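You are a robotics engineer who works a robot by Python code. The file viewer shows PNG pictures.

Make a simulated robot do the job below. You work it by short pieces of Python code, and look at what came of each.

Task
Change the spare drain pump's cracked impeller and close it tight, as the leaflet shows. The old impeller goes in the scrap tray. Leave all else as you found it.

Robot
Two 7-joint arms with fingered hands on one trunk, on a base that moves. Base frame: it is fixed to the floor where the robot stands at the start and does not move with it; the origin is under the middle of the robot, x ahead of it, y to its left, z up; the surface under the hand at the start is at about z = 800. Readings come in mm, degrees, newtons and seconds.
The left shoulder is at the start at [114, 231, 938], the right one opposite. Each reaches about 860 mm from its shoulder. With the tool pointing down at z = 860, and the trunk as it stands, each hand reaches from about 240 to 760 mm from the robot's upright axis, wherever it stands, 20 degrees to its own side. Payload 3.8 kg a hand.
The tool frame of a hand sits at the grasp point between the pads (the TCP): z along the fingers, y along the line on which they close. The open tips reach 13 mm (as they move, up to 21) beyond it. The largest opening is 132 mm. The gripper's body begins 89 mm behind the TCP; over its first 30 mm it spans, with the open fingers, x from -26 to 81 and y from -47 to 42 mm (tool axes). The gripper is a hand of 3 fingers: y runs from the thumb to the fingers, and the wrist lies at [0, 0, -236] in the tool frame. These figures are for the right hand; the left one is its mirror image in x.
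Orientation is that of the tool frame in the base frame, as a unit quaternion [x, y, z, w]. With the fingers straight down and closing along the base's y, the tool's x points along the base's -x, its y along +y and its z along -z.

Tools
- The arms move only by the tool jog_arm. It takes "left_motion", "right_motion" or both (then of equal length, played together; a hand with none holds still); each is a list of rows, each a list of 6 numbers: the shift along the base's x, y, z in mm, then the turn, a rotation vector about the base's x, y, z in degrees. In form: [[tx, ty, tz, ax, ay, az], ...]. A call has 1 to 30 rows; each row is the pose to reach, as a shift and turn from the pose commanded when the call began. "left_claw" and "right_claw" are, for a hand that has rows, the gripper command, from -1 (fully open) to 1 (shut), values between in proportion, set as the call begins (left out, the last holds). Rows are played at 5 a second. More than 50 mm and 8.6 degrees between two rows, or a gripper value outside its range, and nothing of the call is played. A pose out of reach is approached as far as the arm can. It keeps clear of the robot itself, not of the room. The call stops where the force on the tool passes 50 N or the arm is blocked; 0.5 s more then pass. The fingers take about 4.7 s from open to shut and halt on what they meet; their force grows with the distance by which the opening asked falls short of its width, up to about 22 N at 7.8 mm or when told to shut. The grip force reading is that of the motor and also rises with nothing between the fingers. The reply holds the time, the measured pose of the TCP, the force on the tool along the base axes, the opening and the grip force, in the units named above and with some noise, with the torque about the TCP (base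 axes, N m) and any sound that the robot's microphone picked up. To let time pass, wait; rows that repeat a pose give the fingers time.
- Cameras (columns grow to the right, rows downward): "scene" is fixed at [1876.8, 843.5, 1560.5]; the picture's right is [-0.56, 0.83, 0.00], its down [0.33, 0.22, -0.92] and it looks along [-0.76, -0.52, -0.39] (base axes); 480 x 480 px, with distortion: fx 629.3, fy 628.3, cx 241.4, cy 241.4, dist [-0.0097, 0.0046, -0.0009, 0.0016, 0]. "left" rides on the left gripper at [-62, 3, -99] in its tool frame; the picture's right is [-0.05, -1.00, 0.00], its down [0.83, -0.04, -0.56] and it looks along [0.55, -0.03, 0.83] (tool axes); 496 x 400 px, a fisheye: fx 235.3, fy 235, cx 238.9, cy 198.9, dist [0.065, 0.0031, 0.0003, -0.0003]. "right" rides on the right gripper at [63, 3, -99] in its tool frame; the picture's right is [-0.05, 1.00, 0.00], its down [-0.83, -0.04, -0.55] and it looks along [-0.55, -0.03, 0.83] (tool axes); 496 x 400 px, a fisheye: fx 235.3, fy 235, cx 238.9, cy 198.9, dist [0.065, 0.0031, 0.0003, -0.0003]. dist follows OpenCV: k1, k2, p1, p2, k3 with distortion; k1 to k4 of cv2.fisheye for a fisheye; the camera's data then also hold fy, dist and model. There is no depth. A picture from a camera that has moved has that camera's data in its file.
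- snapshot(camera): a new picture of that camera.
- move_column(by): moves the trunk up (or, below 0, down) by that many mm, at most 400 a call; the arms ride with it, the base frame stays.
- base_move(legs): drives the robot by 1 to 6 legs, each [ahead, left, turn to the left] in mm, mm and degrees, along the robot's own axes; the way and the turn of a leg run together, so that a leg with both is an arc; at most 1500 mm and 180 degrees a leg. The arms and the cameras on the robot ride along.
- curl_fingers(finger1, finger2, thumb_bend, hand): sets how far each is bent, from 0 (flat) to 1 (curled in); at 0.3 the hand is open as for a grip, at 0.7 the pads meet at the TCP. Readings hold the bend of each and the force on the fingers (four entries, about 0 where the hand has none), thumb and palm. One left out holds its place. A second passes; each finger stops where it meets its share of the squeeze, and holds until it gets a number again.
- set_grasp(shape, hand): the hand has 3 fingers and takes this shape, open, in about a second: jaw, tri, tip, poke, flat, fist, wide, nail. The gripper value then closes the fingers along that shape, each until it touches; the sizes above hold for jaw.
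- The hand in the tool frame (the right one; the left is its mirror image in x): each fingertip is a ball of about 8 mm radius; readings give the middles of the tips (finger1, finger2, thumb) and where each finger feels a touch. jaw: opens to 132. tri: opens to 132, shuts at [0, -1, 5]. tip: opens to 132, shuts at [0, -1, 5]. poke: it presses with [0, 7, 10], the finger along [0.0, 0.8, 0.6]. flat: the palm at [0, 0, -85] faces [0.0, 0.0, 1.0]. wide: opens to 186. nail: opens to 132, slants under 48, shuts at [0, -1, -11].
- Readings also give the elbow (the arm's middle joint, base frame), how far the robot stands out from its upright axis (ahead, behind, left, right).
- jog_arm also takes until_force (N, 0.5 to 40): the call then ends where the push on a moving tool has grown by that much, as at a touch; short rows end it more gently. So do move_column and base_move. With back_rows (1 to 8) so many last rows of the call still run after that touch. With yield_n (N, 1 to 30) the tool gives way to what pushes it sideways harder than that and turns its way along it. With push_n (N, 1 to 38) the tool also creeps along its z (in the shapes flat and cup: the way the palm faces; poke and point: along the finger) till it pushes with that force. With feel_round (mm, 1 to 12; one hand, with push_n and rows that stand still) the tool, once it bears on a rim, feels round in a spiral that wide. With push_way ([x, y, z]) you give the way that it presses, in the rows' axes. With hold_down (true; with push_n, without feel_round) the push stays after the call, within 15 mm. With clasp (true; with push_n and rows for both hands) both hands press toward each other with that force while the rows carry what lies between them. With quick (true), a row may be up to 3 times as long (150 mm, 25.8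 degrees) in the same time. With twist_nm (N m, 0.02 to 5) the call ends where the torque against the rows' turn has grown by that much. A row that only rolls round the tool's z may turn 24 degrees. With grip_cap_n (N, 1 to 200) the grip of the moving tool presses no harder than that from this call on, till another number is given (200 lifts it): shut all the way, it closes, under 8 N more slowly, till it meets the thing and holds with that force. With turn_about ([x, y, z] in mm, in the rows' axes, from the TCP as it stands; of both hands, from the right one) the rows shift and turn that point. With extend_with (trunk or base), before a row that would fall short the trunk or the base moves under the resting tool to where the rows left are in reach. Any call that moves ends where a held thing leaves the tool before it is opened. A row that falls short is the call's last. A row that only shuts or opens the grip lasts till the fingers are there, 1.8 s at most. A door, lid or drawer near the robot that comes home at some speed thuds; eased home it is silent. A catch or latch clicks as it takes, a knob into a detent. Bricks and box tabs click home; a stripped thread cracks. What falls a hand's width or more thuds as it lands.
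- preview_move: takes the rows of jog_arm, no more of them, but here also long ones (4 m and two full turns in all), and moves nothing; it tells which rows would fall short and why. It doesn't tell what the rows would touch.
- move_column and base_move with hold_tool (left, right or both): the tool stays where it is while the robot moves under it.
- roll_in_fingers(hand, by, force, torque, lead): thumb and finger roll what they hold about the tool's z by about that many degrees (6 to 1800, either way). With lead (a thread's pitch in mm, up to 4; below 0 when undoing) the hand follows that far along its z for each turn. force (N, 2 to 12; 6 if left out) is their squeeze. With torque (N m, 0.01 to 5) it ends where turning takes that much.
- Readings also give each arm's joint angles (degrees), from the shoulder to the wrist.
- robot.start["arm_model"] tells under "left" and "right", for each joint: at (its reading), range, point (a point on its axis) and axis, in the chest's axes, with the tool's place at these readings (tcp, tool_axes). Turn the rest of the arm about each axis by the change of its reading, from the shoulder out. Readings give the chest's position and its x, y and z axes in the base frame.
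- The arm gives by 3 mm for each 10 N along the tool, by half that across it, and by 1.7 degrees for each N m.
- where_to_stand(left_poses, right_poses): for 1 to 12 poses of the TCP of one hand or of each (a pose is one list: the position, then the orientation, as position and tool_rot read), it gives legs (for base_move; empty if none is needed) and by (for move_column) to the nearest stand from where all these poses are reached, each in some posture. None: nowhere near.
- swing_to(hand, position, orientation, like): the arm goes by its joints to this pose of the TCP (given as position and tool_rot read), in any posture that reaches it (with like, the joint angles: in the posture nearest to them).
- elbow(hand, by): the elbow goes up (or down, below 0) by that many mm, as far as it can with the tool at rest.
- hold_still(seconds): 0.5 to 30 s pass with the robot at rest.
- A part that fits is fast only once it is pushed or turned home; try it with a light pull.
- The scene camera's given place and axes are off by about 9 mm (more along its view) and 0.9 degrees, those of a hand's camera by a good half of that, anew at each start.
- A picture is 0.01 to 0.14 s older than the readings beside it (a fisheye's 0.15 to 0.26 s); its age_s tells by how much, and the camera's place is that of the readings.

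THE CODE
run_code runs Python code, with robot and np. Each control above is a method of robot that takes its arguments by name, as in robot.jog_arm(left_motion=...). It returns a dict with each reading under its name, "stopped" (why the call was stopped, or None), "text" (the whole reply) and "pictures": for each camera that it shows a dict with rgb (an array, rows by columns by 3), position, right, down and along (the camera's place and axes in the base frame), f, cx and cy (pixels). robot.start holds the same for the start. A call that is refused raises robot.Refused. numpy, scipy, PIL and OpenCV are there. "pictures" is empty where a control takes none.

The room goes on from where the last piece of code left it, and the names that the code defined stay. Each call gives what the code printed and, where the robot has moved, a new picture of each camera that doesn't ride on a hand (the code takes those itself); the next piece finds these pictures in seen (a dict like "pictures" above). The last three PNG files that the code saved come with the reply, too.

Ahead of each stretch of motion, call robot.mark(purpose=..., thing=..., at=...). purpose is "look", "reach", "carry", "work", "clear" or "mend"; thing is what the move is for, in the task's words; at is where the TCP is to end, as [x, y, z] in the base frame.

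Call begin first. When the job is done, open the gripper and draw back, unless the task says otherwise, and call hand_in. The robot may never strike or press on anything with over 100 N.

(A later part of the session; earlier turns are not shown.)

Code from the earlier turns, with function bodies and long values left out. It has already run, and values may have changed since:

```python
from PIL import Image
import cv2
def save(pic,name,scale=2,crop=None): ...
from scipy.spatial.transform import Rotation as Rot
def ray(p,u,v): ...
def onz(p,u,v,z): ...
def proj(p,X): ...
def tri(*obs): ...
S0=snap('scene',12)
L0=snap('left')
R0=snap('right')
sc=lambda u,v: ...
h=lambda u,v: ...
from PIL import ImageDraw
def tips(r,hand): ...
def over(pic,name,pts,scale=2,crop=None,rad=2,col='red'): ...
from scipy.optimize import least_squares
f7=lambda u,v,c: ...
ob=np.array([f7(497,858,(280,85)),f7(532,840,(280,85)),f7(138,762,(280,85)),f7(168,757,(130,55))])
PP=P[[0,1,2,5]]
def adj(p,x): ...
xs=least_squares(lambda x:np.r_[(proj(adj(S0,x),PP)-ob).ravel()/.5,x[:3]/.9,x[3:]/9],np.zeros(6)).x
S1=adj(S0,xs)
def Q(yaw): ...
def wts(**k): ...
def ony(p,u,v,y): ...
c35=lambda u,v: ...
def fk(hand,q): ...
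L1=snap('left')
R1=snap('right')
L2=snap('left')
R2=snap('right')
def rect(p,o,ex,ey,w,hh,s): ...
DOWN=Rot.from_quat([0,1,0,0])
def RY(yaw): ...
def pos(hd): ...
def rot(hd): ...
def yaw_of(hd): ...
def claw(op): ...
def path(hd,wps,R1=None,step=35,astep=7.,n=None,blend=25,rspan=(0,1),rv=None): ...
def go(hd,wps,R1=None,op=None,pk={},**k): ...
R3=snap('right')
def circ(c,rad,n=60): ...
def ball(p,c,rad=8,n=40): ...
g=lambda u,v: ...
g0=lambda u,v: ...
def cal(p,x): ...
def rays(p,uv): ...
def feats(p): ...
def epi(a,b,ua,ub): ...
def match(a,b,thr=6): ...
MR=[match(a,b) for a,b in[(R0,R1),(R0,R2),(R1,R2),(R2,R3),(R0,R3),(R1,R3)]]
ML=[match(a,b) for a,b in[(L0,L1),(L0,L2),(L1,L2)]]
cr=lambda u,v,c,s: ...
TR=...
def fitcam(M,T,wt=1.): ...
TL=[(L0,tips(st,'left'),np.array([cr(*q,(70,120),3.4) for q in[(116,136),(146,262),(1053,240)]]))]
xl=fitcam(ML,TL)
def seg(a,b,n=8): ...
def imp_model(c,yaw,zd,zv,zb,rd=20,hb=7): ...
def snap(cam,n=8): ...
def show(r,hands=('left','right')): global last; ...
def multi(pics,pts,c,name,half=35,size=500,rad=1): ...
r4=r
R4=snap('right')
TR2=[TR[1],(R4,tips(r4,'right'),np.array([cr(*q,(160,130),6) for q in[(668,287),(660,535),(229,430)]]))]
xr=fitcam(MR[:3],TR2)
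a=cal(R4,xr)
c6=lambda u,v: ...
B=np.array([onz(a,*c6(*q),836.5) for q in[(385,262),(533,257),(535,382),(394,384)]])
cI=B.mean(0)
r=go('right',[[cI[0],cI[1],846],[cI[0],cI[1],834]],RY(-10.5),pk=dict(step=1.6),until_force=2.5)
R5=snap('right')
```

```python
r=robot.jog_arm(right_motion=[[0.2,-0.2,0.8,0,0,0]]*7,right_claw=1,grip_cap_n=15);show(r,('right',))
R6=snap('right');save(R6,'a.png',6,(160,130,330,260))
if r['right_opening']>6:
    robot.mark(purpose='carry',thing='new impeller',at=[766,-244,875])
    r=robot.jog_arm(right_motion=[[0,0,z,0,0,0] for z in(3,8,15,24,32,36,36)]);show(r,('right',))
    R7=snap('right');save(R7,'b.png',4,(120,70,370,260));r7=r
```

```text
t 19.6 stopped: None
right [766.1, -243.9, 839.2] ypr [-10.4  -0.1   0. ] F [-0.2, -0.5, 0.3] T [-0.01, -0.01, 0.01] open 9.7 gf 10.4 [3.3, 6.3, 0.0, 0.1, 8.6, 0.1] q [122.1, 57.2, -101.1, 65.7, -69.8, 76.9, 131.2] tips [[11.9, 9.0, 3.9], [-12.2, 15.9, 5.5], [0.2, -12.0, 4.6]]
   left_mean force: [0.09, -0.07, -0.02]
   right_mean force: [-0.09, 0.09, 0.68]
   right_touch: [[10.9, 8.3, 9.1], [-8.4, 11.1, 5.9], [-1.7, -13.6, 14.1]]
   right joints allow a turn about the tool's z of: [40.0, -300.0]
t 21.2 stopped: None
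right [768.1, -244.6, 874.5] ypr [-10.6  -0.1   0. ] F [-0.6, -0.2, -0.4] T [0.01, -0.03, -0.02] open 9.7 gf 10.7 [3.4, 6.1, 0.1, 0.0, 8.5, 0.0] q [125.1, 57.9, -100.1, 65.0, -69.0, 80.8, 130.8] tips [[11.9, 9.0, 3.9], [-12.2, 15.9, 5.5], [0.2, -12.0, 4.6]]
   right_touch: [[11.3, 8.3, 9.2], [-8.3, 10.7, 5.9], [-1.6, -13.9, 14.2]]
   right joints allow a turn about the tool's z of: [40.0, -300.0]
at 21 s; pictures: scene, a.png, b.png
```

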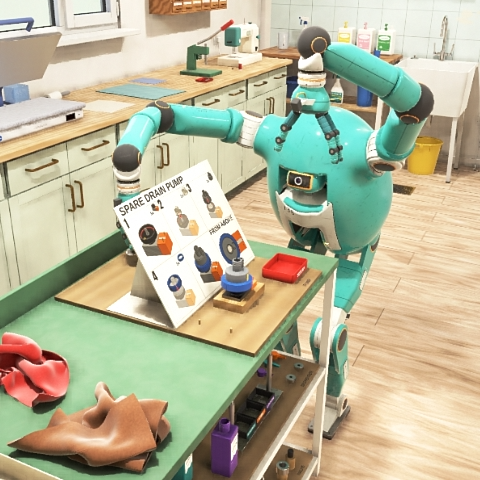

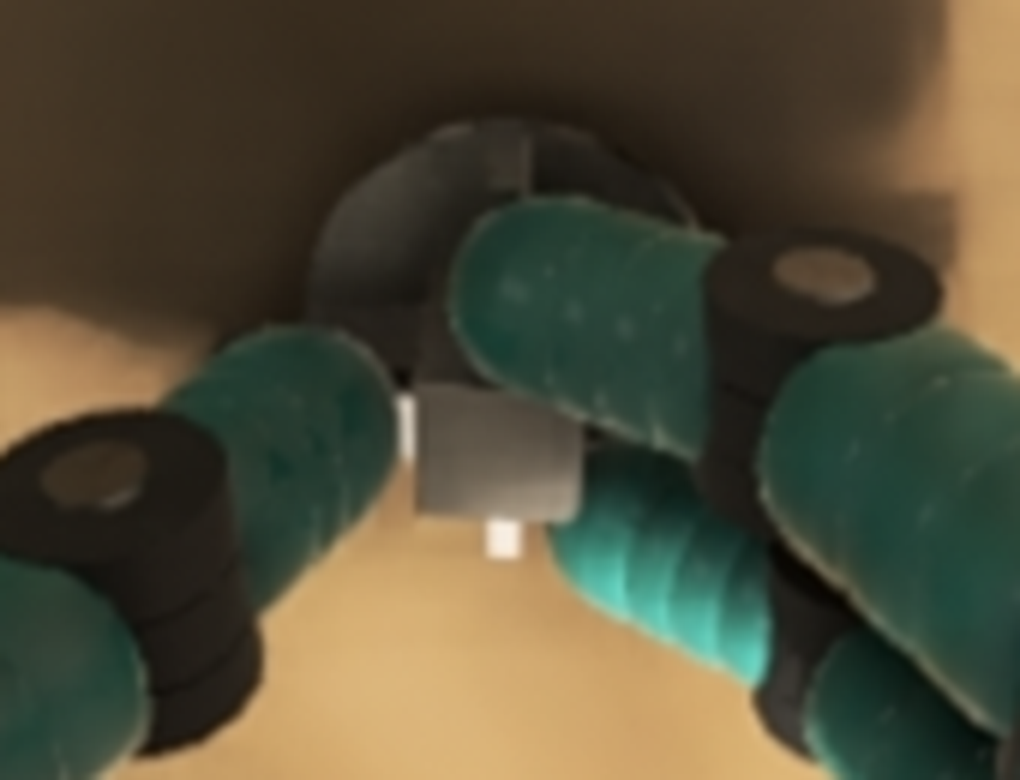

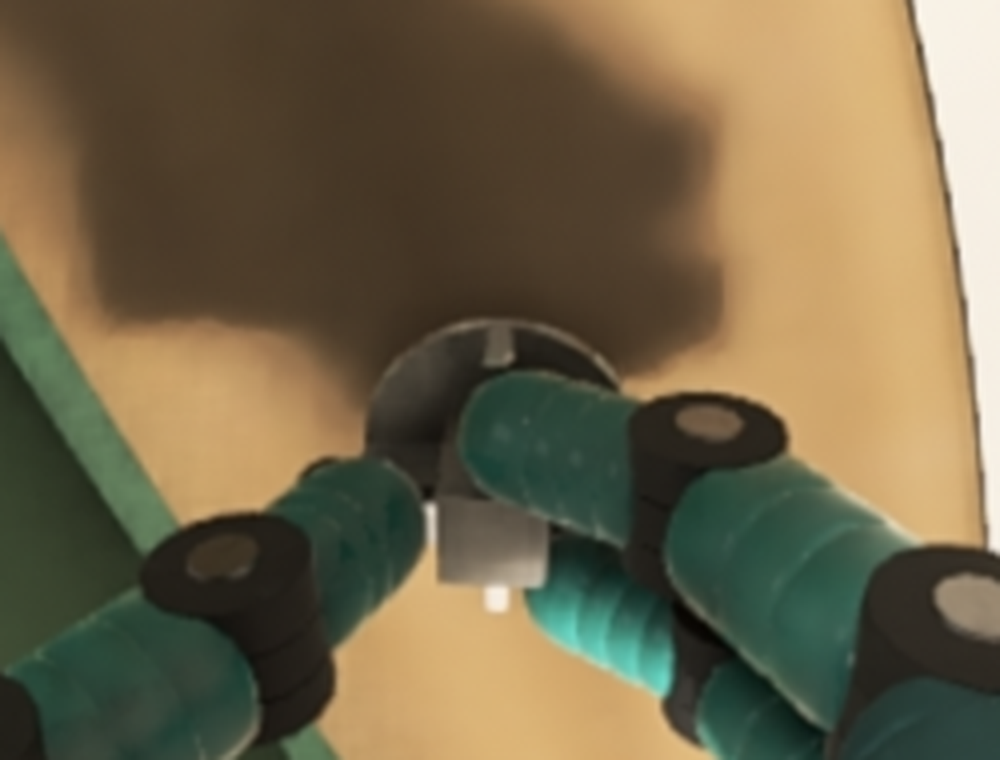

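```python
r=robot.hold_still(seconds=4);show(r,('right',));r8=r
R8=snap('right')
def gam(p,gm=.55):
    q=dict(p);q['rgb']=(255*(p['rgb']/255.)**gm).astype(np.uint8);return q
def T2B(r,hd,P): return np.array(r[hd+'_position'])+Rot.from_quat(r[hd+'_tool_rot']).apply(P)
def imp_tool(x,y,dz=0,yaw=0):
    M=imp_model([0,0],yaw,814,826,836.5,19.3,6.75);M[:,2]=839.2-M[:,2]+dz;return M+[x,y,0]
multi([gam(cal(p,xr)) for p in(R7,R8)],T2B(r,'right',imp_tool(0,4.3)),T2B(r,'right',[0,3,12]),'a.png',half=28,size=550)
save(snap('scene'),'b.png',10,(105,215,165,275))
```

```text
t 25.2 stopped: None
right [768.0, -244.5, 874.3] ypr [-10.4  -0.1   0. ] F [0.8, -0.2, -0.2] T [0.0, 0.04, 0.01] open 9.7 gf 10.4 [3.4, 6.2, 0.0, 0.1, 8.6, 0.0] q [125.1, 57.8, -100.1, 65.0, -69.0, 80.8, 130.8] tips [[11.9, 9.0, 3.9], [-12.2, 15.9, 5.5], [0.2, -12.0, 4.6]]
   left_mean force: [-0.16, -0.07, -0.13]
   right_mean force: [-0.09, 0.04, -0.25]
   right_touch: [[11.6, 7.8, 9.7], [-8.5, 11.6, 6.1], [-1.7, -14.4, 13.5]]
at 25 s; pictures: scene, a.png, b.png
```

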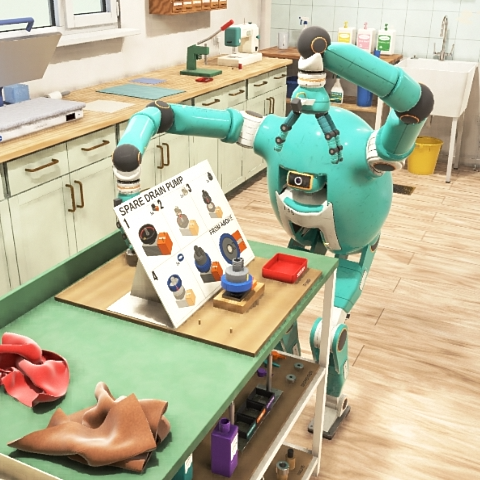

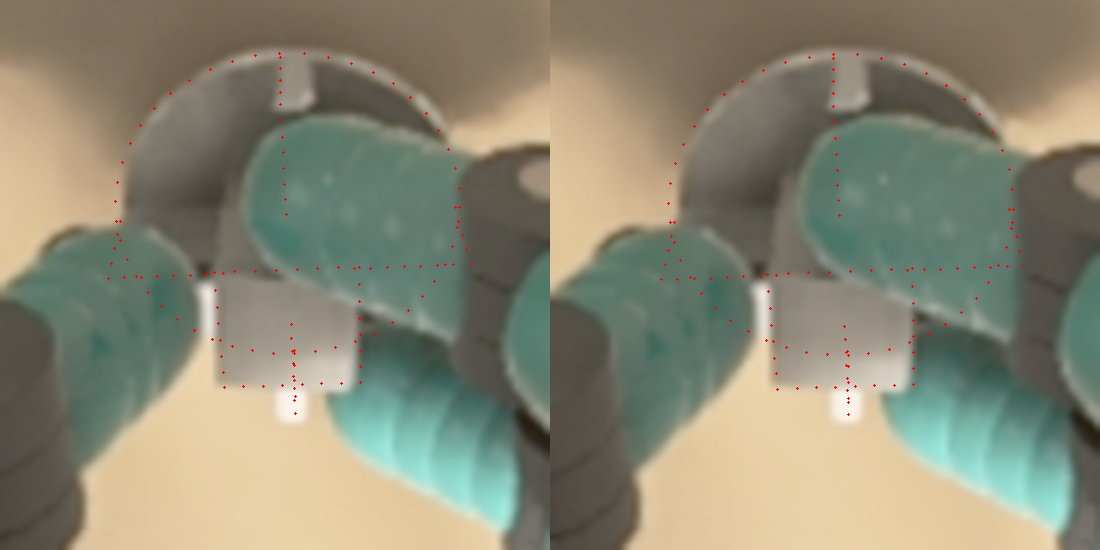

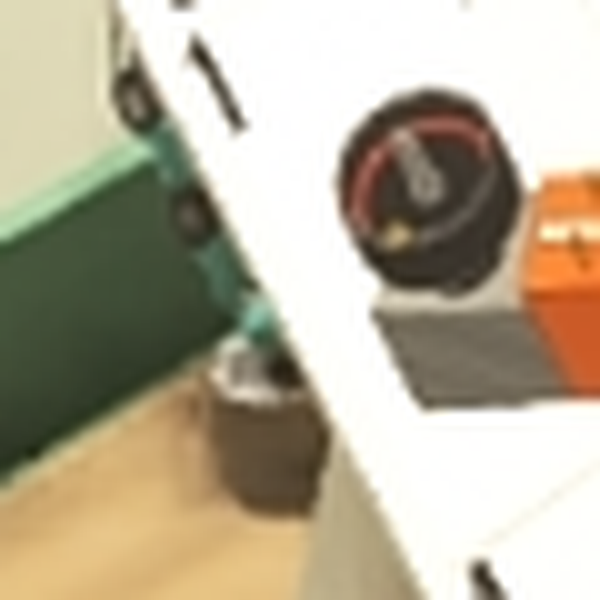

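```python
robot.mark(purpose='carry',thing='new impeller',at=[570,-250,1150])
r=go('right',[[745,-255,960],[570,-250,1150]],None,pk=dict(step=32,blend=60))
print(r['right_elbow'],r['left_elbow'],r['stands out'])
ims=[rect(p,[1800,1800,0],[0,-1,0],[-1,0,0],2400,3000,.2) for p in(cal(L2,xl),S1)]
def simlegs(x,y,th,legs):
    out=[]
    for a,l,t in legs:
        for i in range(50):
            c,s=np.cos(np.radians(th+t/100)),np.sin(np.radians(th+t/100));x+=(a*c-l*s)/50;y+=(a*s+l*c)/50;th+=t/50;out.append((x,y,th))
    return np.array(out)
legs=[[-105,150,0],[0,565,-82],[0,312,0]]
tr=simlegs(122.5,-1.5,0.1,legs);print(tr[[49,99,149]],np.linalg.norm(tr[:,:2]-[391,183],axis=1).min())
for im in ims:
    for x,y,t in tr[::10]:cv2.circle(im,(int((1800-y)*.2),int((1800-x)*.2)),62,(255,0,0),1)
Image.fromarray(np.hstack(ims)).save('a.png')
```

```text
t 28.1 stopped: None
right [568.3, -250.4, 1151.7] ypr [-10.6  -0.1   0. ] F [-0.2, -0.3, -0.1] T [0.03, -0.01, -0.01] open 9.6 gf 10.2 [3.4, 6.1, 0.0, 0.0, 8.3, 0.0] q [156.9, 79.7, -90.8, 93.1, -55.4, 111.7, 151.1] tips [[11.9, 9.0, 3.9], [-12.2, 15.9, 5.5], [0.2, -12.0, 4.6]]
   right_touch: [[10.5, 7.8, 8.4], [-9.0, 11.5, 5.8], [-2.2, -14.1, 14.2]]
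   right joints allow a turn about the tool's z of: [20.0, -320.0]
[379.0, -441.6, 1259.3] [435.4, 364.8, 1270.1] [612.0, 280.0, 434.0, 516.0]
[[ 17.24 148.32   0.1 ]
 [356.41 539.86 -81.9 ]
 [665.29 583.82 -81.9 ]] 325.83857068711234
at 28 s; pictures: scene, a.png
```

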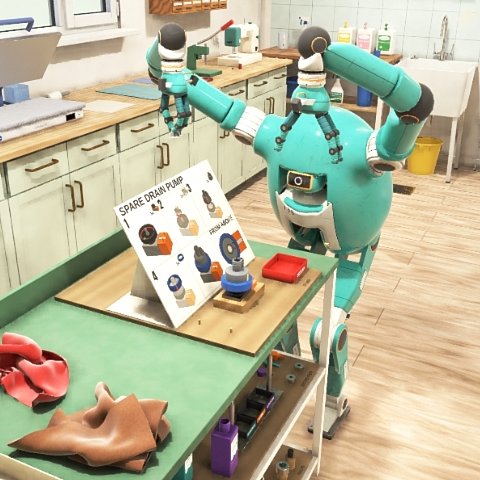

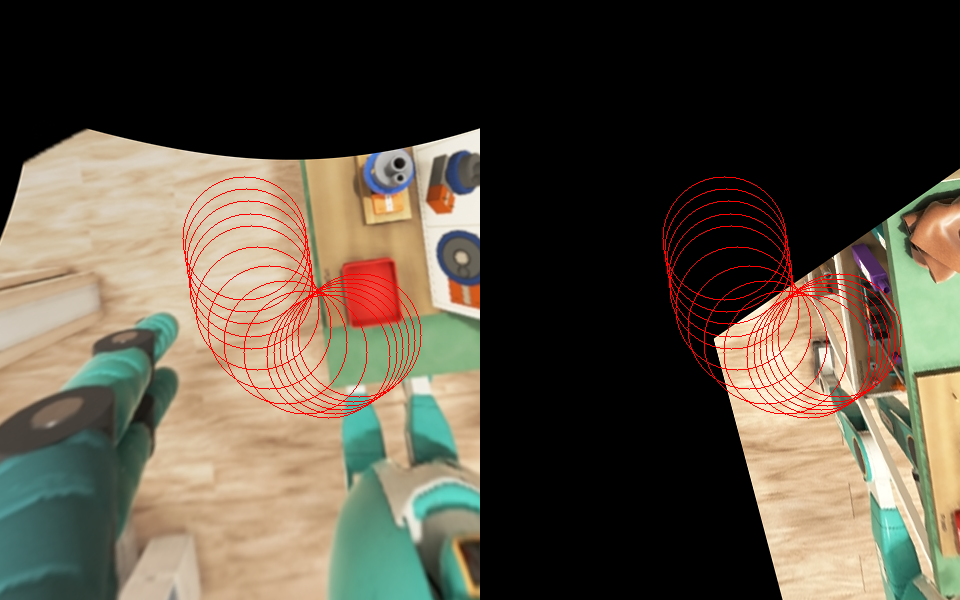

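```python
robot.mark(purpose='carry',thing='new impeller',at=[482,107,1150])
r=robot.base_move(legs=legs);show(r);print(r['robot x, y, heading'],r['chest position'],r['chest axes'])
L3=snap('left');R9=snap('right');save(L3,'l.png');save(R9,'r.png');r9=r
```

```text
t 38.3 stopped: None
left [937.0, 87.1, 1174.5] ypr [-82.6  -0.1  -0.1] F [-0.3, 0.5, -0.6] T [-0.02, 0.01, 0.0] open 132.1 gf 0.1 [0.0, 0.0, 0.0, 0.1, 0.0, 0.0] q [152.0, 62.2, -86.8, 68.1, -61.4, 115.1, -46.7] tips [[-11.7, 73.7, 4.8], [12.3, 74.2, 4.6], [-0.5, -75.0, 4.3]]
right [478.1, 105.8, 1150.9] ypr [-92.9  -0.1   0.1] F [-0.2, 0.3, -0.1] T [0.0, 0.02, 0.03] open 9.6 gf 10.5 [3.5, 6.0, 0.0, 0.0, 8.3, 0.0] q [156.9, 79.6, -90.8, 93.0, -55.3, 111.7, 151.1] tips [[11.9, 9.0, 3.9], [-12.2, 15.9, 5.5], [0.2, -12.0, 4.6]]
   right_touch: [[10.5, 8.0, 9.7], [-9.1, 11.5, 6.1], [-1.4, -13.8, 14.2]]
   cut short: leg 2
[668.2, 580.7, -82.3] [674.4, 537.3, 1065.8] [[0.1145, -0.8786, -0.4636], [0.9916, 0.1294, -0.0003], [0.0603, -0.4597, 0.8861]]
at 38 s; pictures: scene, l.png, r.png
```

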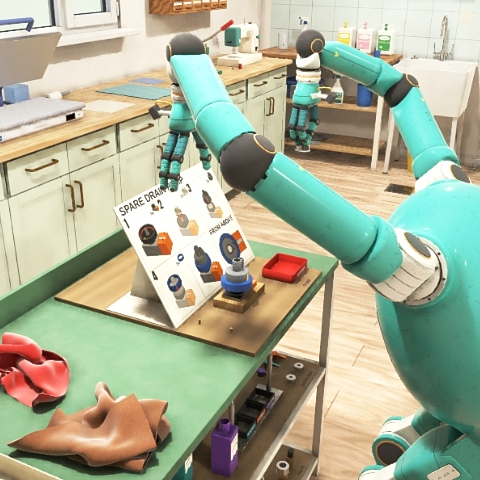

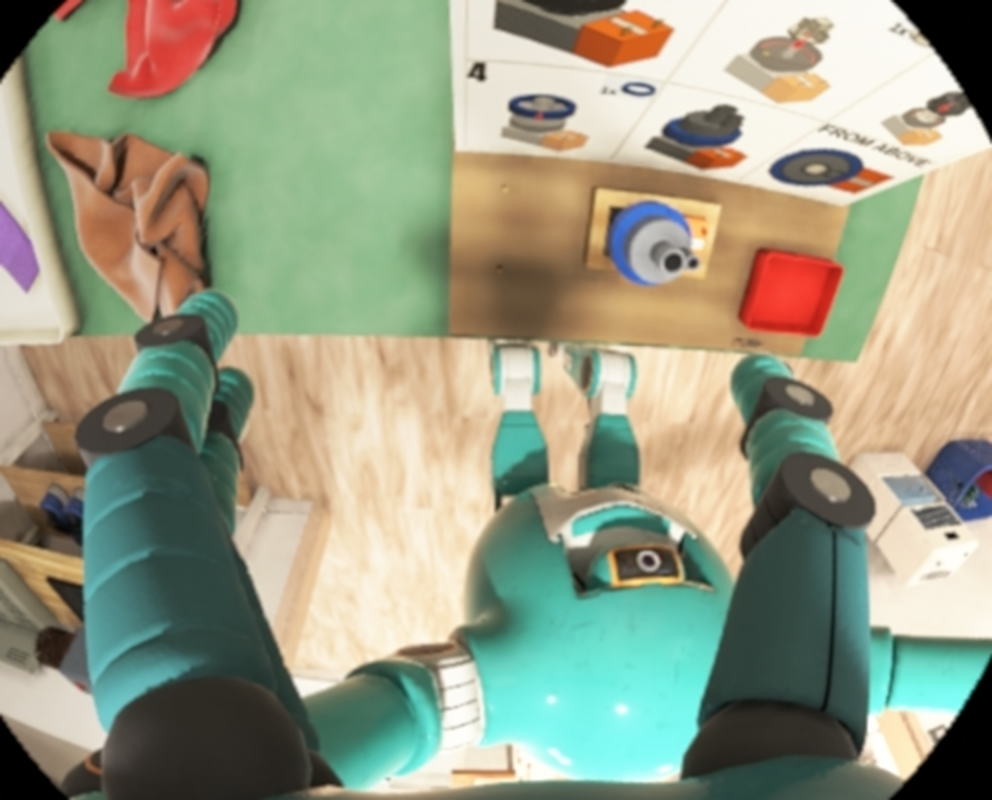

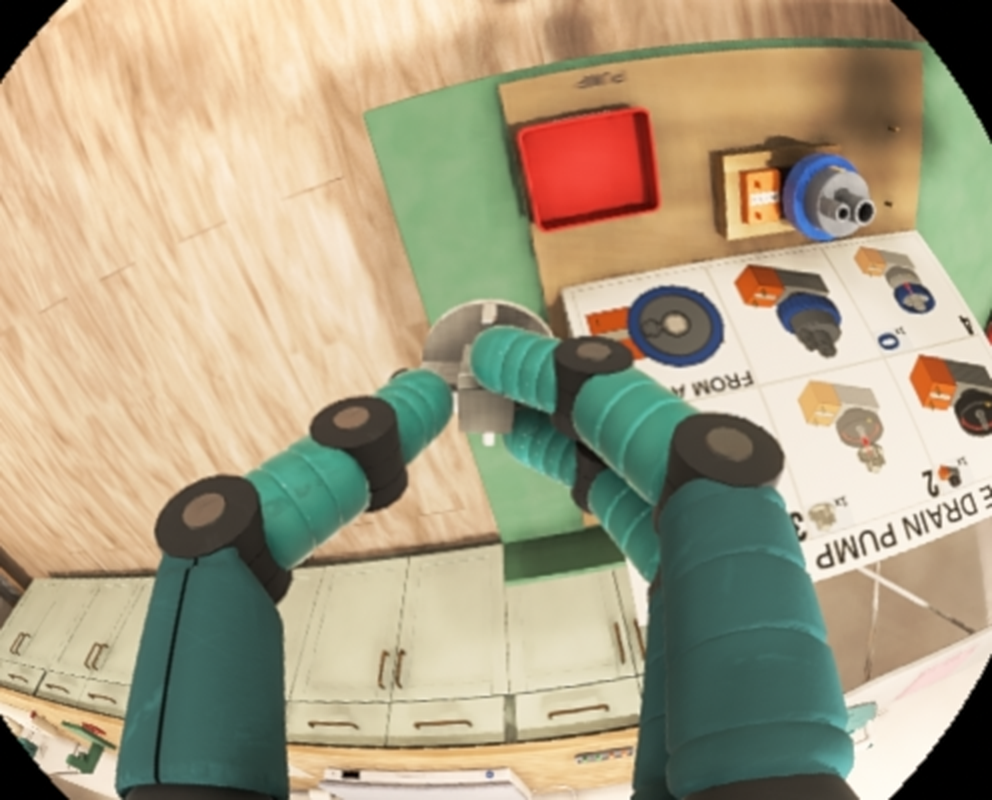

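```python
cL=lambda p:cal(p,xl);cR=lambda p:cal(p,xr)
print('spout',tri((cR(R2),*h(872,341)),(cL(L2),*h(641,27)),(cL(L3),*h(673,262)),(cR(R9),*h(864,211))))
X,_=tri((cL(L3),*h(673,262)),(cR(R9),*h(864,211)));print(X,_)
print('outlet',tri((cL(L3),*h(693,262)),(cR(R9),*h(843,213)),(cL(L2),*h(639,55))))
print('pins',tri((cL(L3),*h(505,188)),(cR(R9),*h(890,204))),tri((cL(L3),*h(499,268)),(cR(R9),*h(895,129))))
robot.mark(purpose='reach',thing='blue ring',at=[781,107,875])
r=go('left',[[X[0]+15,X[1]+10,1070],[X[0],X[1],965]],RY(-175),op=104,pk=dict(blend=70))
def look(hd,t=.5):
    r=robot.hold_still(seconds=t);global last;last=r;p=snap(hd);p['r']=r;return p
L4=look('left');save(L4,'l.png');show(last,('left',))
R10=snap('right');S2=adj(snap('scene'),xs)
multi([cL(L4),cR(R10),cL(L3),S1],[],[781,107,885],'a.png',half=65)
```

```text
spout (array([780.2, 102.3, 924.6]), [1.9, 3.0, 2.8, 4.3])
[780.5 103.1 922.6] [3.4, 3.4]
outlet (array([762.1,  98.9, 920.3]), [3.0, 4.2, 1.5])
pins (array([913.9,  90. , 815.8]), [4.3, 4.3]) (array([903.9, 169.1, 815.8]), [4.0, 4.0])
t 41.8 stopped: None
left [780.4, 103.2, 965.9] ypr [-174.8   -0.2   -0. ] F [0.1, 0.0, 0.2] T [-0.01, 0.07, 0.05] open 103.0 gf 0.1 [0.0, 0.0, 0.0, 0.0, 0.0, 0.1] q [130.2, 51.3, -78.4, 96.7, -71.7, 92.6, -107.8] tips [[-12.7, 58.2, 6.3], [12.0, 59.5, 5.4], [-0.2, -61.1, 4.9]]
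   right_touch: [[10.8, 8.3, 8.7], [-9.4, 10.5, 6.2], [-1.4, -14.1, 14.0]]
   left joints allow a turn about the tool's z of: [60.0, -300.0]
t 42.3 stopped: None
left [780.4, 103.2, 965.9] ypr [-174.7    0.    -0.1] F [0.1, 0.1, 0.2] T [0.0, -0.01, -0.01] open 103.0 gf 0.2 [0.1, 0.1, 0.0, 0.0, 0.1, 0.0] q [130.3, 51.2, -78.4, 96.6, -71.6, 92.7, -107.7] tips [[-12.7, 58.2, 6.3], [12.0, 59.5, 5.4], [-0.2, -61.1, 4.9]]
   left_mean force: [-0.18, 0.07, -0.19]
   right_mean force: [-0.14, 0.15, -0.08]
   right_touch: [[10.9, 8.9, 8.9], [-9.2, 10.7, 5.5], [-1.9, -14.5, 13.5]]
at 42 s; pictures: scene, l.png, a.png
```

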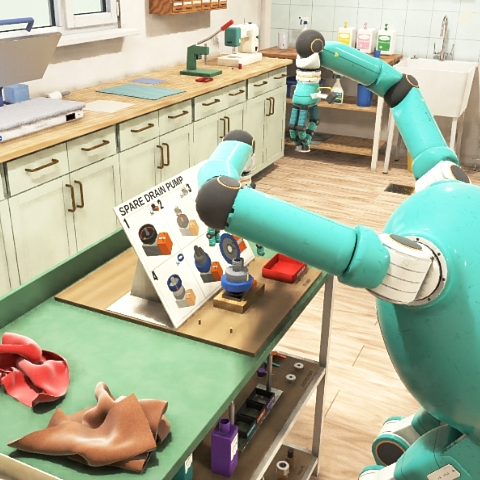

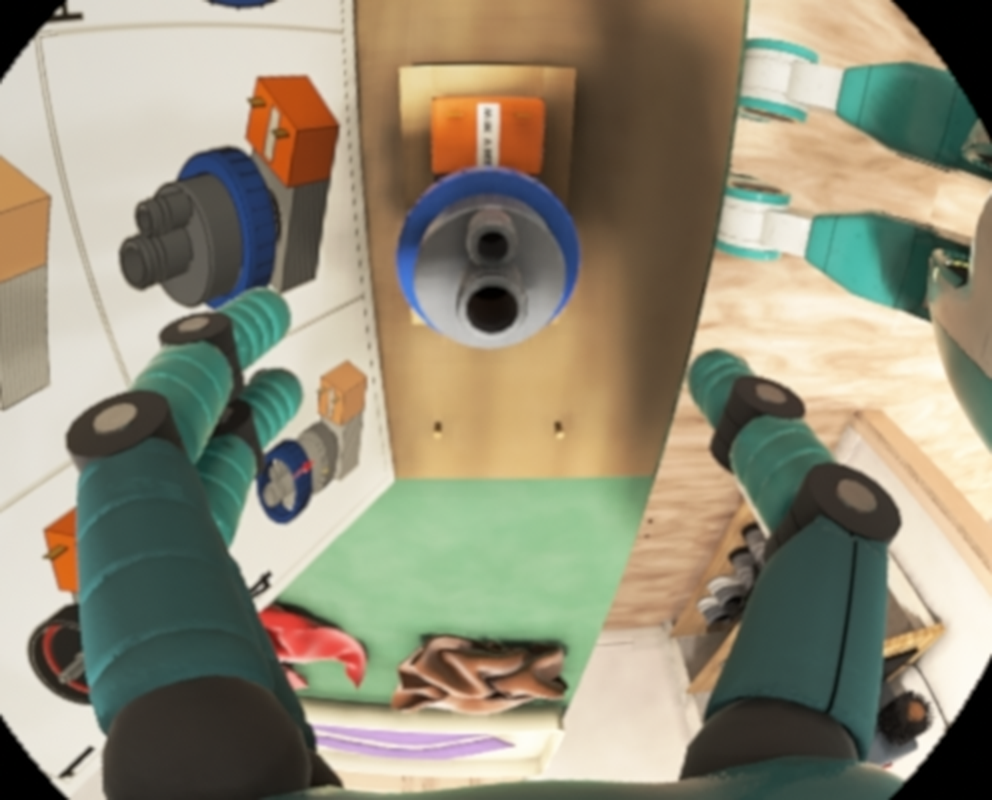

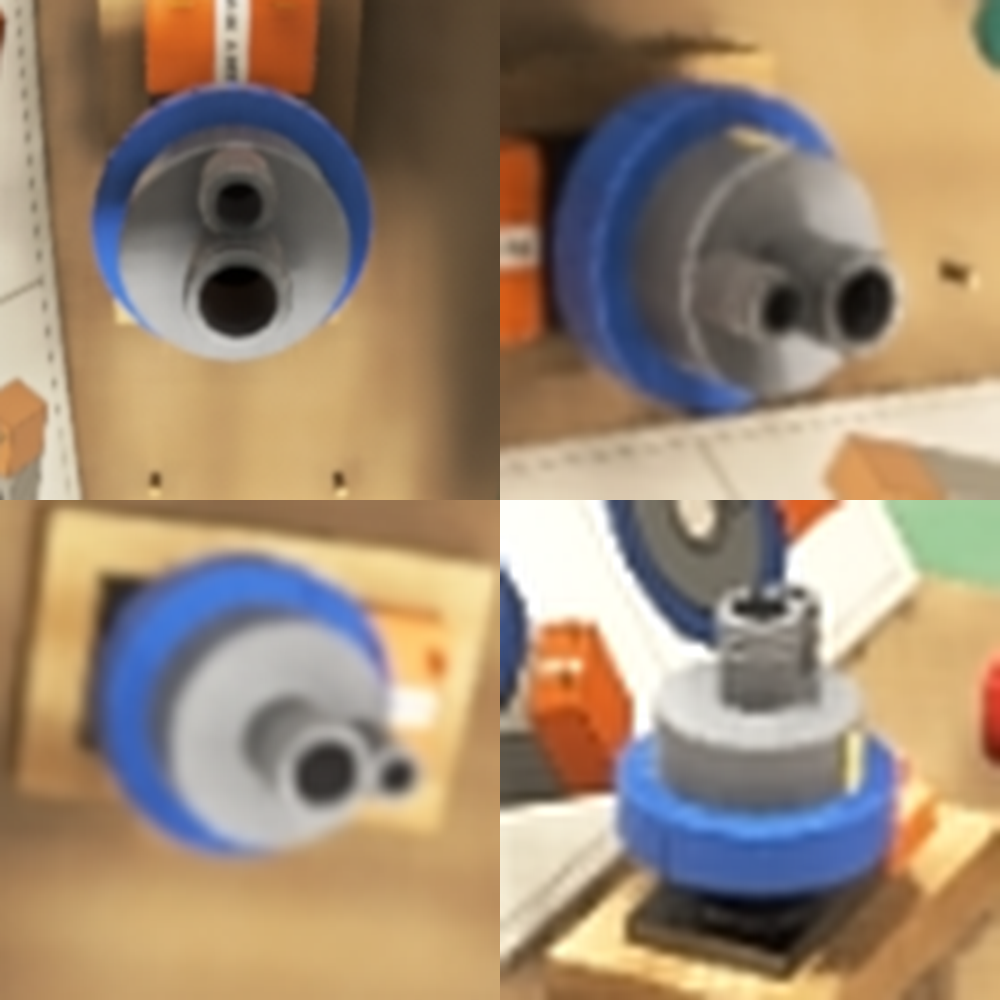

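```python
OB={'spout':[(L4,'l',492,309),(L3,'l',673,262),(L2,'l',641,27),(R9,'r',864,211),(R2,'r',872,341)],
'outlet':[(L4,'l',492,245),(L3,'l',693,262),(L2,'l',639,55),(R9,'r',843,213)],
'b--':[(L4,'l',399,67),(L3,'l',721,204),(L2,'l',650,135),(R9,'r',729,238)],
'b-+':[(L4,'l',575,68),(L3,'l',706,278),(L2,'l',566,136),(R9,'r',723,154)],
'b+-':[(L4,'l',412,323),(L3,'l',596,187)],'b++':[(L4,'l',559,322),(L3,'l',587,267)],
'B++':[(L4,'l',653,477),(L3,'l',449,331),(R9,'r',923,52)],
'B-+':[(L0,'l',491,236),(L2,'l',479,315),(L3,'l',803,356),(R9,'r',499,84)],
'leaf':[(L4,'l',394,483),(L3,'l',456,152),(R9,'r',917,231)],
'tab':[(L0,'l',491,379),(L2,'l',479,401),(L3,'l',857,360),(R9,'r',364,114)],
'pin1':[(L4,'l',437,434),(L3,'l',505,189),(R9,'r',893,205)]}
over(cL(L4),'b.png',np.vstack([ball(cL(L4),c) for c in tips(L4['r'],'left')]),3.4,(70,120,410,240),rad=1.2)
ML2=ML+[match(cL(a),cL(b),4) for a,b in[(L2,L3),(L1,L3),(L3,L4),(L2,L4)]]
ML2=ML+[(a,b,m[2],m[3]) for (a,b),m in zip([(L2,L3),(L1,L3),(L3,L4),(L2,L4)],ML2[3:])];print([len(m[2]) for m in ML2])
def tri0(obs):
    A=np.zeros((3,3));b=np.zeros(3)
    for p,u,v in obs:
        o,d=ray(p,u,v);M=np.eye(3)-np.outer(d,d);A+=M;b+=M@o
    return np.linalg.solve(A,b)
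def resBA(x,verbose=False):
    X={'l':x[:6],'r':x[6:12]};out=[]
    for k,ob in OB.items():
        o=[(cal(p,X[c]),*h(u,v)) for p,c,u,v in ob];P_=tri0(o)
        e=np.concatenate([proj(p,P_)[0]-[u,v] for p,u,v in o]);out.append(e/.7)
        if verbose:print(k,P_,e)
    for c,M,T in(('l',ML2,TL),('r',MR[:3],TR2)):
        e=np.concatenate([epi(cal(a,X[c]),cal(b,X[c]),ua,ub)/.5 for a,b,ua,ub in M if len(ua)]);out.append(.6*np.sign(e)*np.sqrt(np.log1p(e**2)))
        e=np.concatenate([(proj(cal(p,X[c]),P_)-uv).ravel() for p,P_,uv in T]);out+=[e/1.3,X[c][:3]/.5,X[c][3:]/5]
        if verbose:print(c,e)
    return np.concatenate(out)
s=least_squares(resBA,np.r_[xl,xr]);print(xl,xr);print(s.x,np.sqrt(np.diag(np.linalg.inv(s.jac.T@s.jac))));_=resBA(s.x,True)
```

```text
[102, 65, 122, 23, 14, 10, 15]
[ 0.55  0.49  0.63 -6.18  2.81  4.14] [ 0.01 -0.36 -0.22  2.39 -6.51  3.77]
[ 0.17 -0.02  0.41 -4.61  2.3   4.33 -0.21 -0.69 -0.04  3.21 -6.85  4.68] [0.06 0.08 0.09 0.4  0.37 0.58 0.11 0.1  0.09 0.4  0.37 0.66]
spout [780.92 102.11 922.12] [ 0.3   0.42  0.4   0.02 -0.77 -1.1   0.36  0.78 -0.08 -0.88]
outlet [761.41  99.2  917.57] [ 0.14  0.35  0.33  0.23 -0.26 -0.72 -0.56  0.35]
b-- [705.75  52.49 830.55] [ 0.36  0.76  0.36  0.46 -0.21 -0.75 -0.69  0.72]
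b-+ [694.22 129.73 830.48] [ 0.23 -0.01 -0.14  0.38 -0.43 -0.23 -0.27  0.96]
b+- [833.5   68.91 826.82] [ 0.06  0.02  0.04 -0.03]
b++ [821.56 147.54 827.67] [-0.46 -0.12 -0.03  0.26]
B++ [943.87 253.67 806.2 ] [-1.59 -0.87  0.05  1.1   0.34 -0.05]
B-+ [505.53 195.71 812.05] [-0.37  0.79  0.43  0.28 -0.53  0.23  0.44  0.32]
leaf [965.5   62.55 815.22] [ 0.34 -0.41  0.25 -0.57  0.4  -0.23]
tab [383.14 188.34 791.12] [-0.5   0.21  0.89 -0.17 -0.23  0.25 -0.25 -0.23]
pin1 [915.12  89.53 817.62] [ 0.15  0.06  0.05 -0.07 -0.06 -0.01]
l [-0.44 -1.15 -0.27  1.05 -0.07 -1.55]
r [ 1.13 -0.24  1.64 -2.18  0.66 -2.61 -0.01  0.04  0.01  0.78 -2.22  1.69]
at 42 s; pictures: b.png
```

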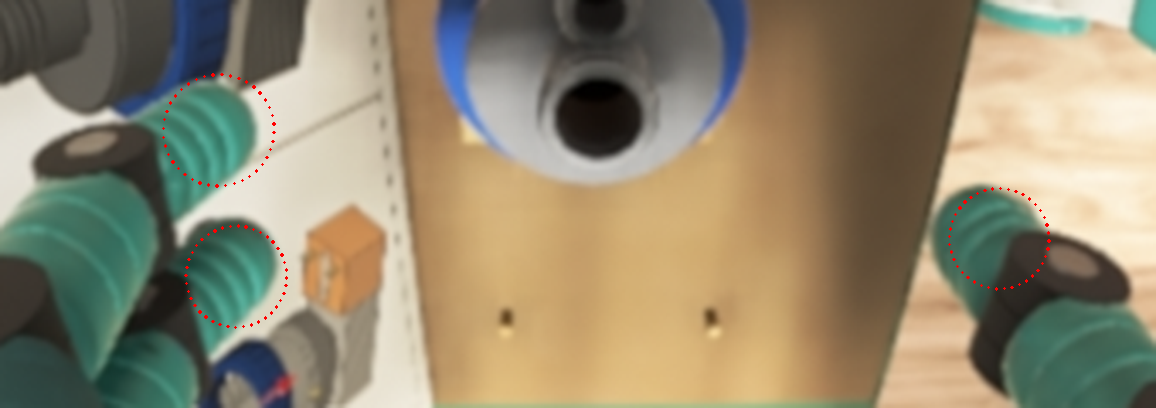

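```python
TL.append((L4,tips(L4['r'],'left'),np.array([cr(*q,(70,120),3.4) for q in[(202,135),(226,270),(982,235)]])))
s=least_squares(resBA,np.r_[xl,xr]);xl,xr=s.x[:6],s.x[6:];print(xl,xr)
PT={k:tri0([(cal(p,xl if c=='l' else xr),*h(u,v)) for p,c,u,v in ob]) for k,ob in OB.items()}
so={'spout':sc(590,480),'B++':sc(660,853),'B-+':sc(927,522),'leaf':sc(344,753),'b+-':sc(492,637),'b++':sc(613,663),'b-+':sc(699,572),'pin1':sc(438,717)}
PS=np.array([PT[k] for k in so]);US=np.array(list(so.values()))
xs=least_squares(lambda x:np.r_[(proj(adj(S0,x),np.vstack([PP,PS]))-np.vstack([ob,US])).ravel()/.5,x[:3]/.9,x[3:]/9],xs).x
S1=adj(S0,xs);print(xs,proj(S1,PS)-US,PT['spout'])
c=PT['spout'][:2]
def cyl(c,*rz): return np.vstack([circ([c[0],c[1],z],r_,48) for r_,z in rz])
multi([cL(L4),cR(R10),cL(L3),S1],cyl(c,(11,922),(27,896),(37,875),(37,859)),[781,103,885],'a.png',half=58)
```

```text
[ 0.13 -0.13  0.34 -3.66  2.26  4.13] [-0.22 -0.64 -0.08  3.08 -6.87  4.58]
[  1.23   0.33  -1.15  34.18 -10.65  -5.69] [[-0.09 -0.45]
 [-1.09  0.24]
 [-0.04 -0.62]
 [ 0.37 -1.29]
 [-0.1   0.7 ]
 [ 0.08  1.26]
 [ 0.18  0.44]
 [ 0.    0.91]] [780.74 102.36 922.34]
at 42 s; pictures: a.png
```

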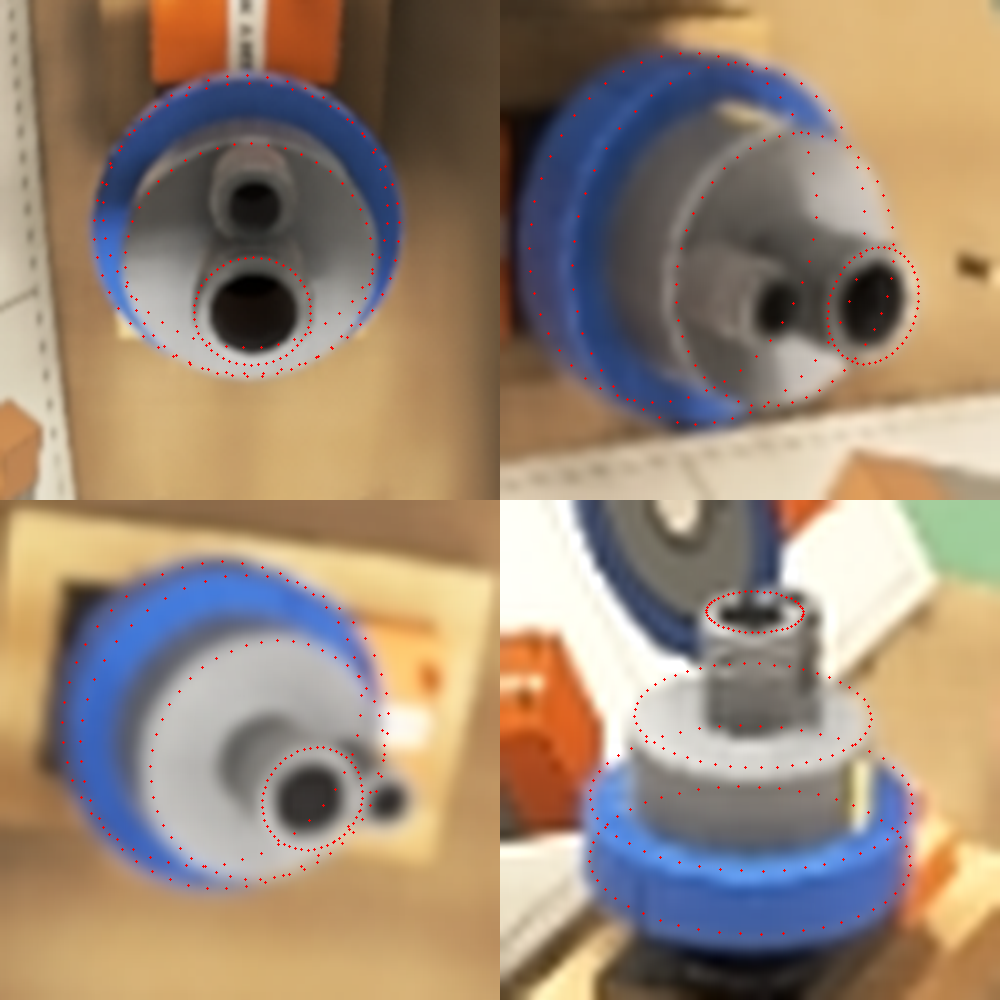

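```python
print('coil',tri((cL(L4),*h(544,97)),(cR(R9),*h(746,170))),tri((cL(L4),*h(433,97)),(cR(R9),*h(750,224))))
print('term',tri((cL(L4),*h(520,118)),(cR(R9),*h(763,182))),tri((cL(L4),*h(454,118)),(cR(R9),*h(765,213))))
multi([cL(L4),cR(R10),cL(L3),cL(L2)],[],[730,96,850],'b.png',half=40)
r=go('left',[[780.7,102.4,872]],RY(-175),op=92,pk=dict(step=20))
L5=look('left');save(L5,'l.png')
multi([cL(L5),cR(snap('right'))],cyl(c,(11,922),(27.5,895.5),(38,874),(38,856)),[781,103,885],'a.png',half=62,size=560)
```

```text
coil (array([711.3, 118.3, 842.8]), [1.4, 1.4]) (array([717.9,  71.4, 848. ]), [0.7, 0.7])
term (array([722.4, 109.3, 854.2]), [2.1, 2.1]) (array([725.9,  82.7, 857.6]), [1.9, 1.9])
t 43.8 stopped: None
left [781.6, 103.0, 870.7] ypr [-175.3    0.1   -0.1] F [-0.3, 0.2, -0.3] T [0.01, -0.01, -0.02] open 89.9 gf 0.0 [0.0, 0.1, 0.0, 0.0, 0.0, 0.1] q [122.4, 49.9, -83.3, 100.8, -79.6, 83.9, -105.9] tips [[-11.6, 54.2, 5.3], [12.0, 53.9, 4.9], [0.8, -53.9, 4.1]]
   right_touch: [[10.8, 7.2, 9.0], [-9.3, 10.8, 4.9], [-2.4, -13.7, 14.0]]
   left joints allow a turn about the tool's z of: [60.0, -310.0]
at 44 s; pictures: scene, b.png, l.png, a.png
```

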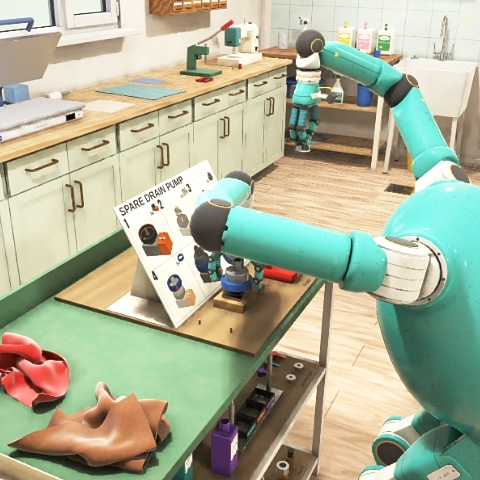

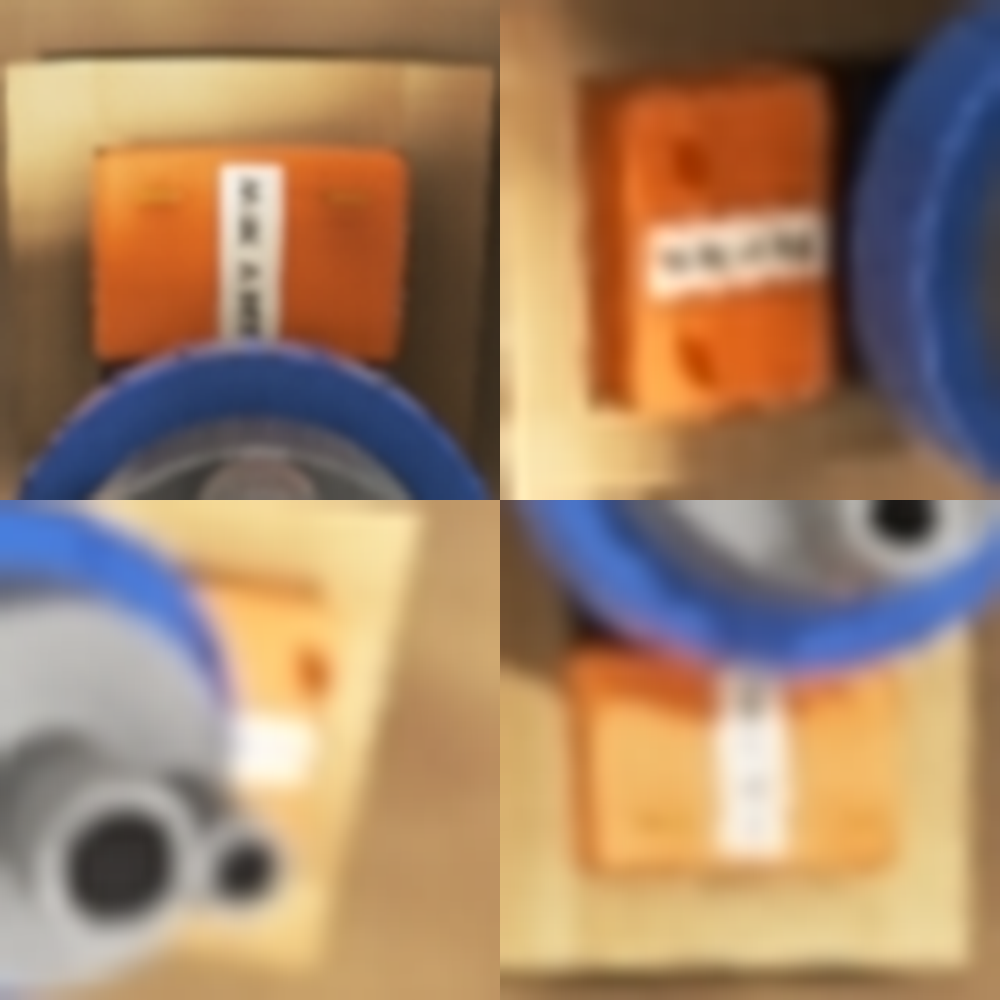

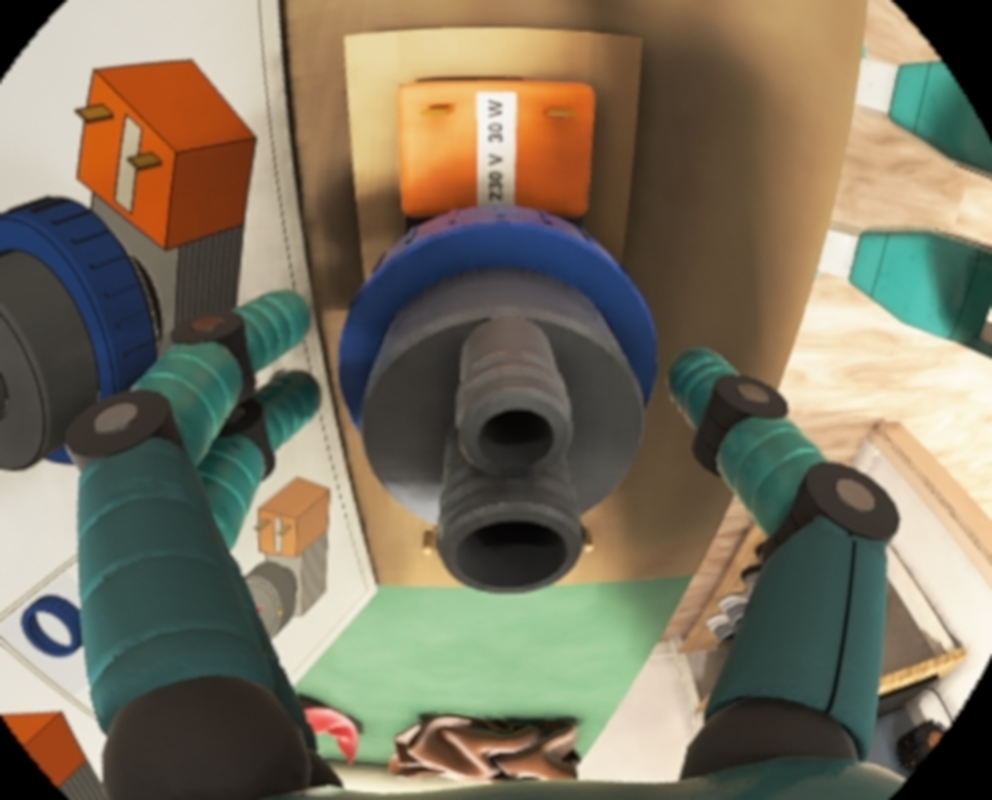

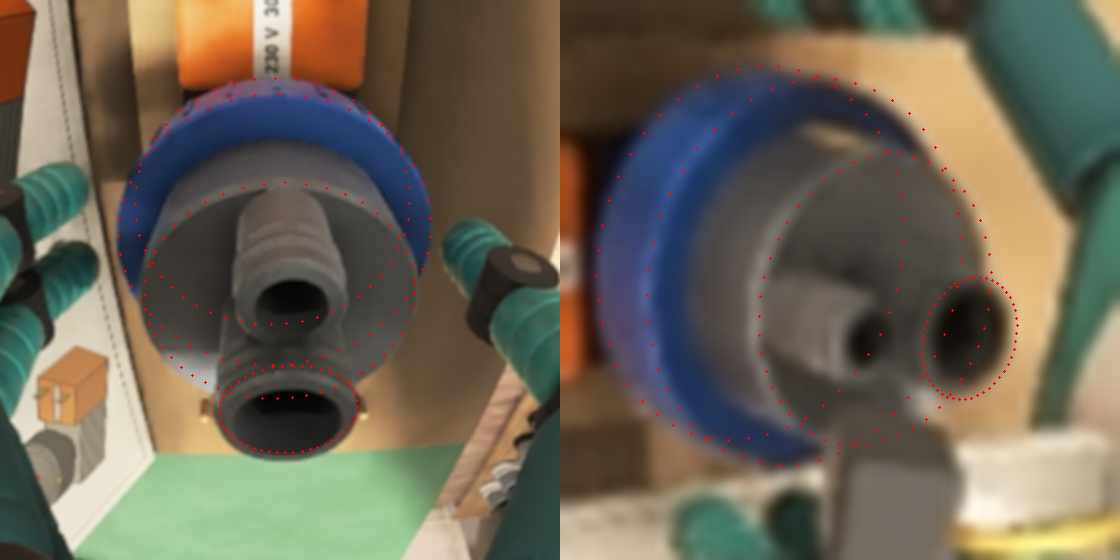

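```python
d=np.array([781.0,102.3,871.5])-pos('left')
r=robot.jog_arm(left_motion=[list(d)+[0,0,0]]*8,left_claw=1,grip_cap_n=200);show(r,('left',))
robot.mark(purpose='work',thing='blue ring',at=[781,102.3,872])
r=robot.jog_arm(left_motion=[[0,0,0,0,0,a] for a in(2,4,7,10,14,18,22,26,30)],twist_nm=1.8);show(r,('left',))
L6=look('left');save(L6,'l.png');show(last,('left',))
multi([cL(L6),cR(snap('right'))],np.vstack([cyl(c,(11,922),(27.5,895.5),(38,874),(38,856))]+[PT[k] for k in('b--','b-+')]),[771,103,875],'a.png',half=82,size=560)
```

```text
t 46.0 stopped: None
left [781.0, 101.7, 871.2] ypr [-175.4    0.1    0. ] F [1.0, -0.3, -0.3] T [0.0, 0.0, -0.03] open 66.4 gf 21.6 [10.2, 9.6, 0.0, 0.0, 19.4, 0.0] q [122.5, 49.8, -83.3, 100.7, -79.7, 84.0, -106.0] tips [[-12.1, 40.4, 4.5], [12.5, 40.7, 4.5], [0.7, -44.6, 4.5]]
   left_mean force: [0.16, -0.1, -0.17]
   left_touch: [[-11.0, 34.7, 4.9], [9.6, 33.1, 4.7], [-0.1, -38.2, 4.2]]
   right_mean force: [0.05, -0.01, 0.2]
   right_touch: [[11.0, 7.6, 9.2], [-9.6, 10.3, 6.1], [-1.6, -13.7, 13.7]]
   left joints allow a turn about the tool's z of: [60.0, -310.0]
t 48.1 stopped: None
left [781.3, 102.0, 871.4] ypr [-145.4    0.3   -0.2] F [1.8, 1.1, 0.8] T [-0.01, 0.0, -0.05] open 65.5 gf 21.9 [10.9, 10.5, 0.0, 0.1, 21.8, 0.1] q [123.1, 49.8, -84.1, 100.6, -79.2, 83.4, -76.2] tips [[-12.1, 40.4, 4.5], [11.8, 38.1, 4.3], [0.7, -44.6, 4.5]]
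   left_touch: [[-10.1, 34.8, 5.3], [10.1, 34.3, 4.9], [-1.1, -38.1, 4.1]]
   right_touch: [[10.9, 7.8, 9.1], [-9.0, 11.0, 6.1], [-1.4, -14.2, 14.4]]
   left joints allow a turn about the tool's z of: [90.0, -280.0]
t 48.6 stopped: None
left [781.3, 102.0, 871.3] ypr [-145.3    0.3   -0.2] F [2.4, 1.9, 0.2] T [0.0, -0.01, -0.01] open 65.5 gf 22.5 [10.9, 10.6, 0.0, 0.0, 21.8, 0.0] q [123.1, 49.8, -84.2, 100.6, -79.2, 83.5, -76.1] tips [[-12.1, 40.4, 4.5], [11.8, 38.1, 4.3], [0.7, -44.6, 4.5]]
   left_mean force: [2.09, 1.59, 0.04]
   left_touch: [[-11.0, 34.8, 4.8], [9.9, 33.2, 5.2], [-1.1, -39.1, 4.5]]
   right_mean force: [-0.1, 0.16, 0.15]
   right_touch: [[11.1, 7.9, 9.0], [-9.0, 11.0, 6.4], [-2.4, -14.7, 13.9]]
at 49 s; pictures: scene, l.png, a.png
```

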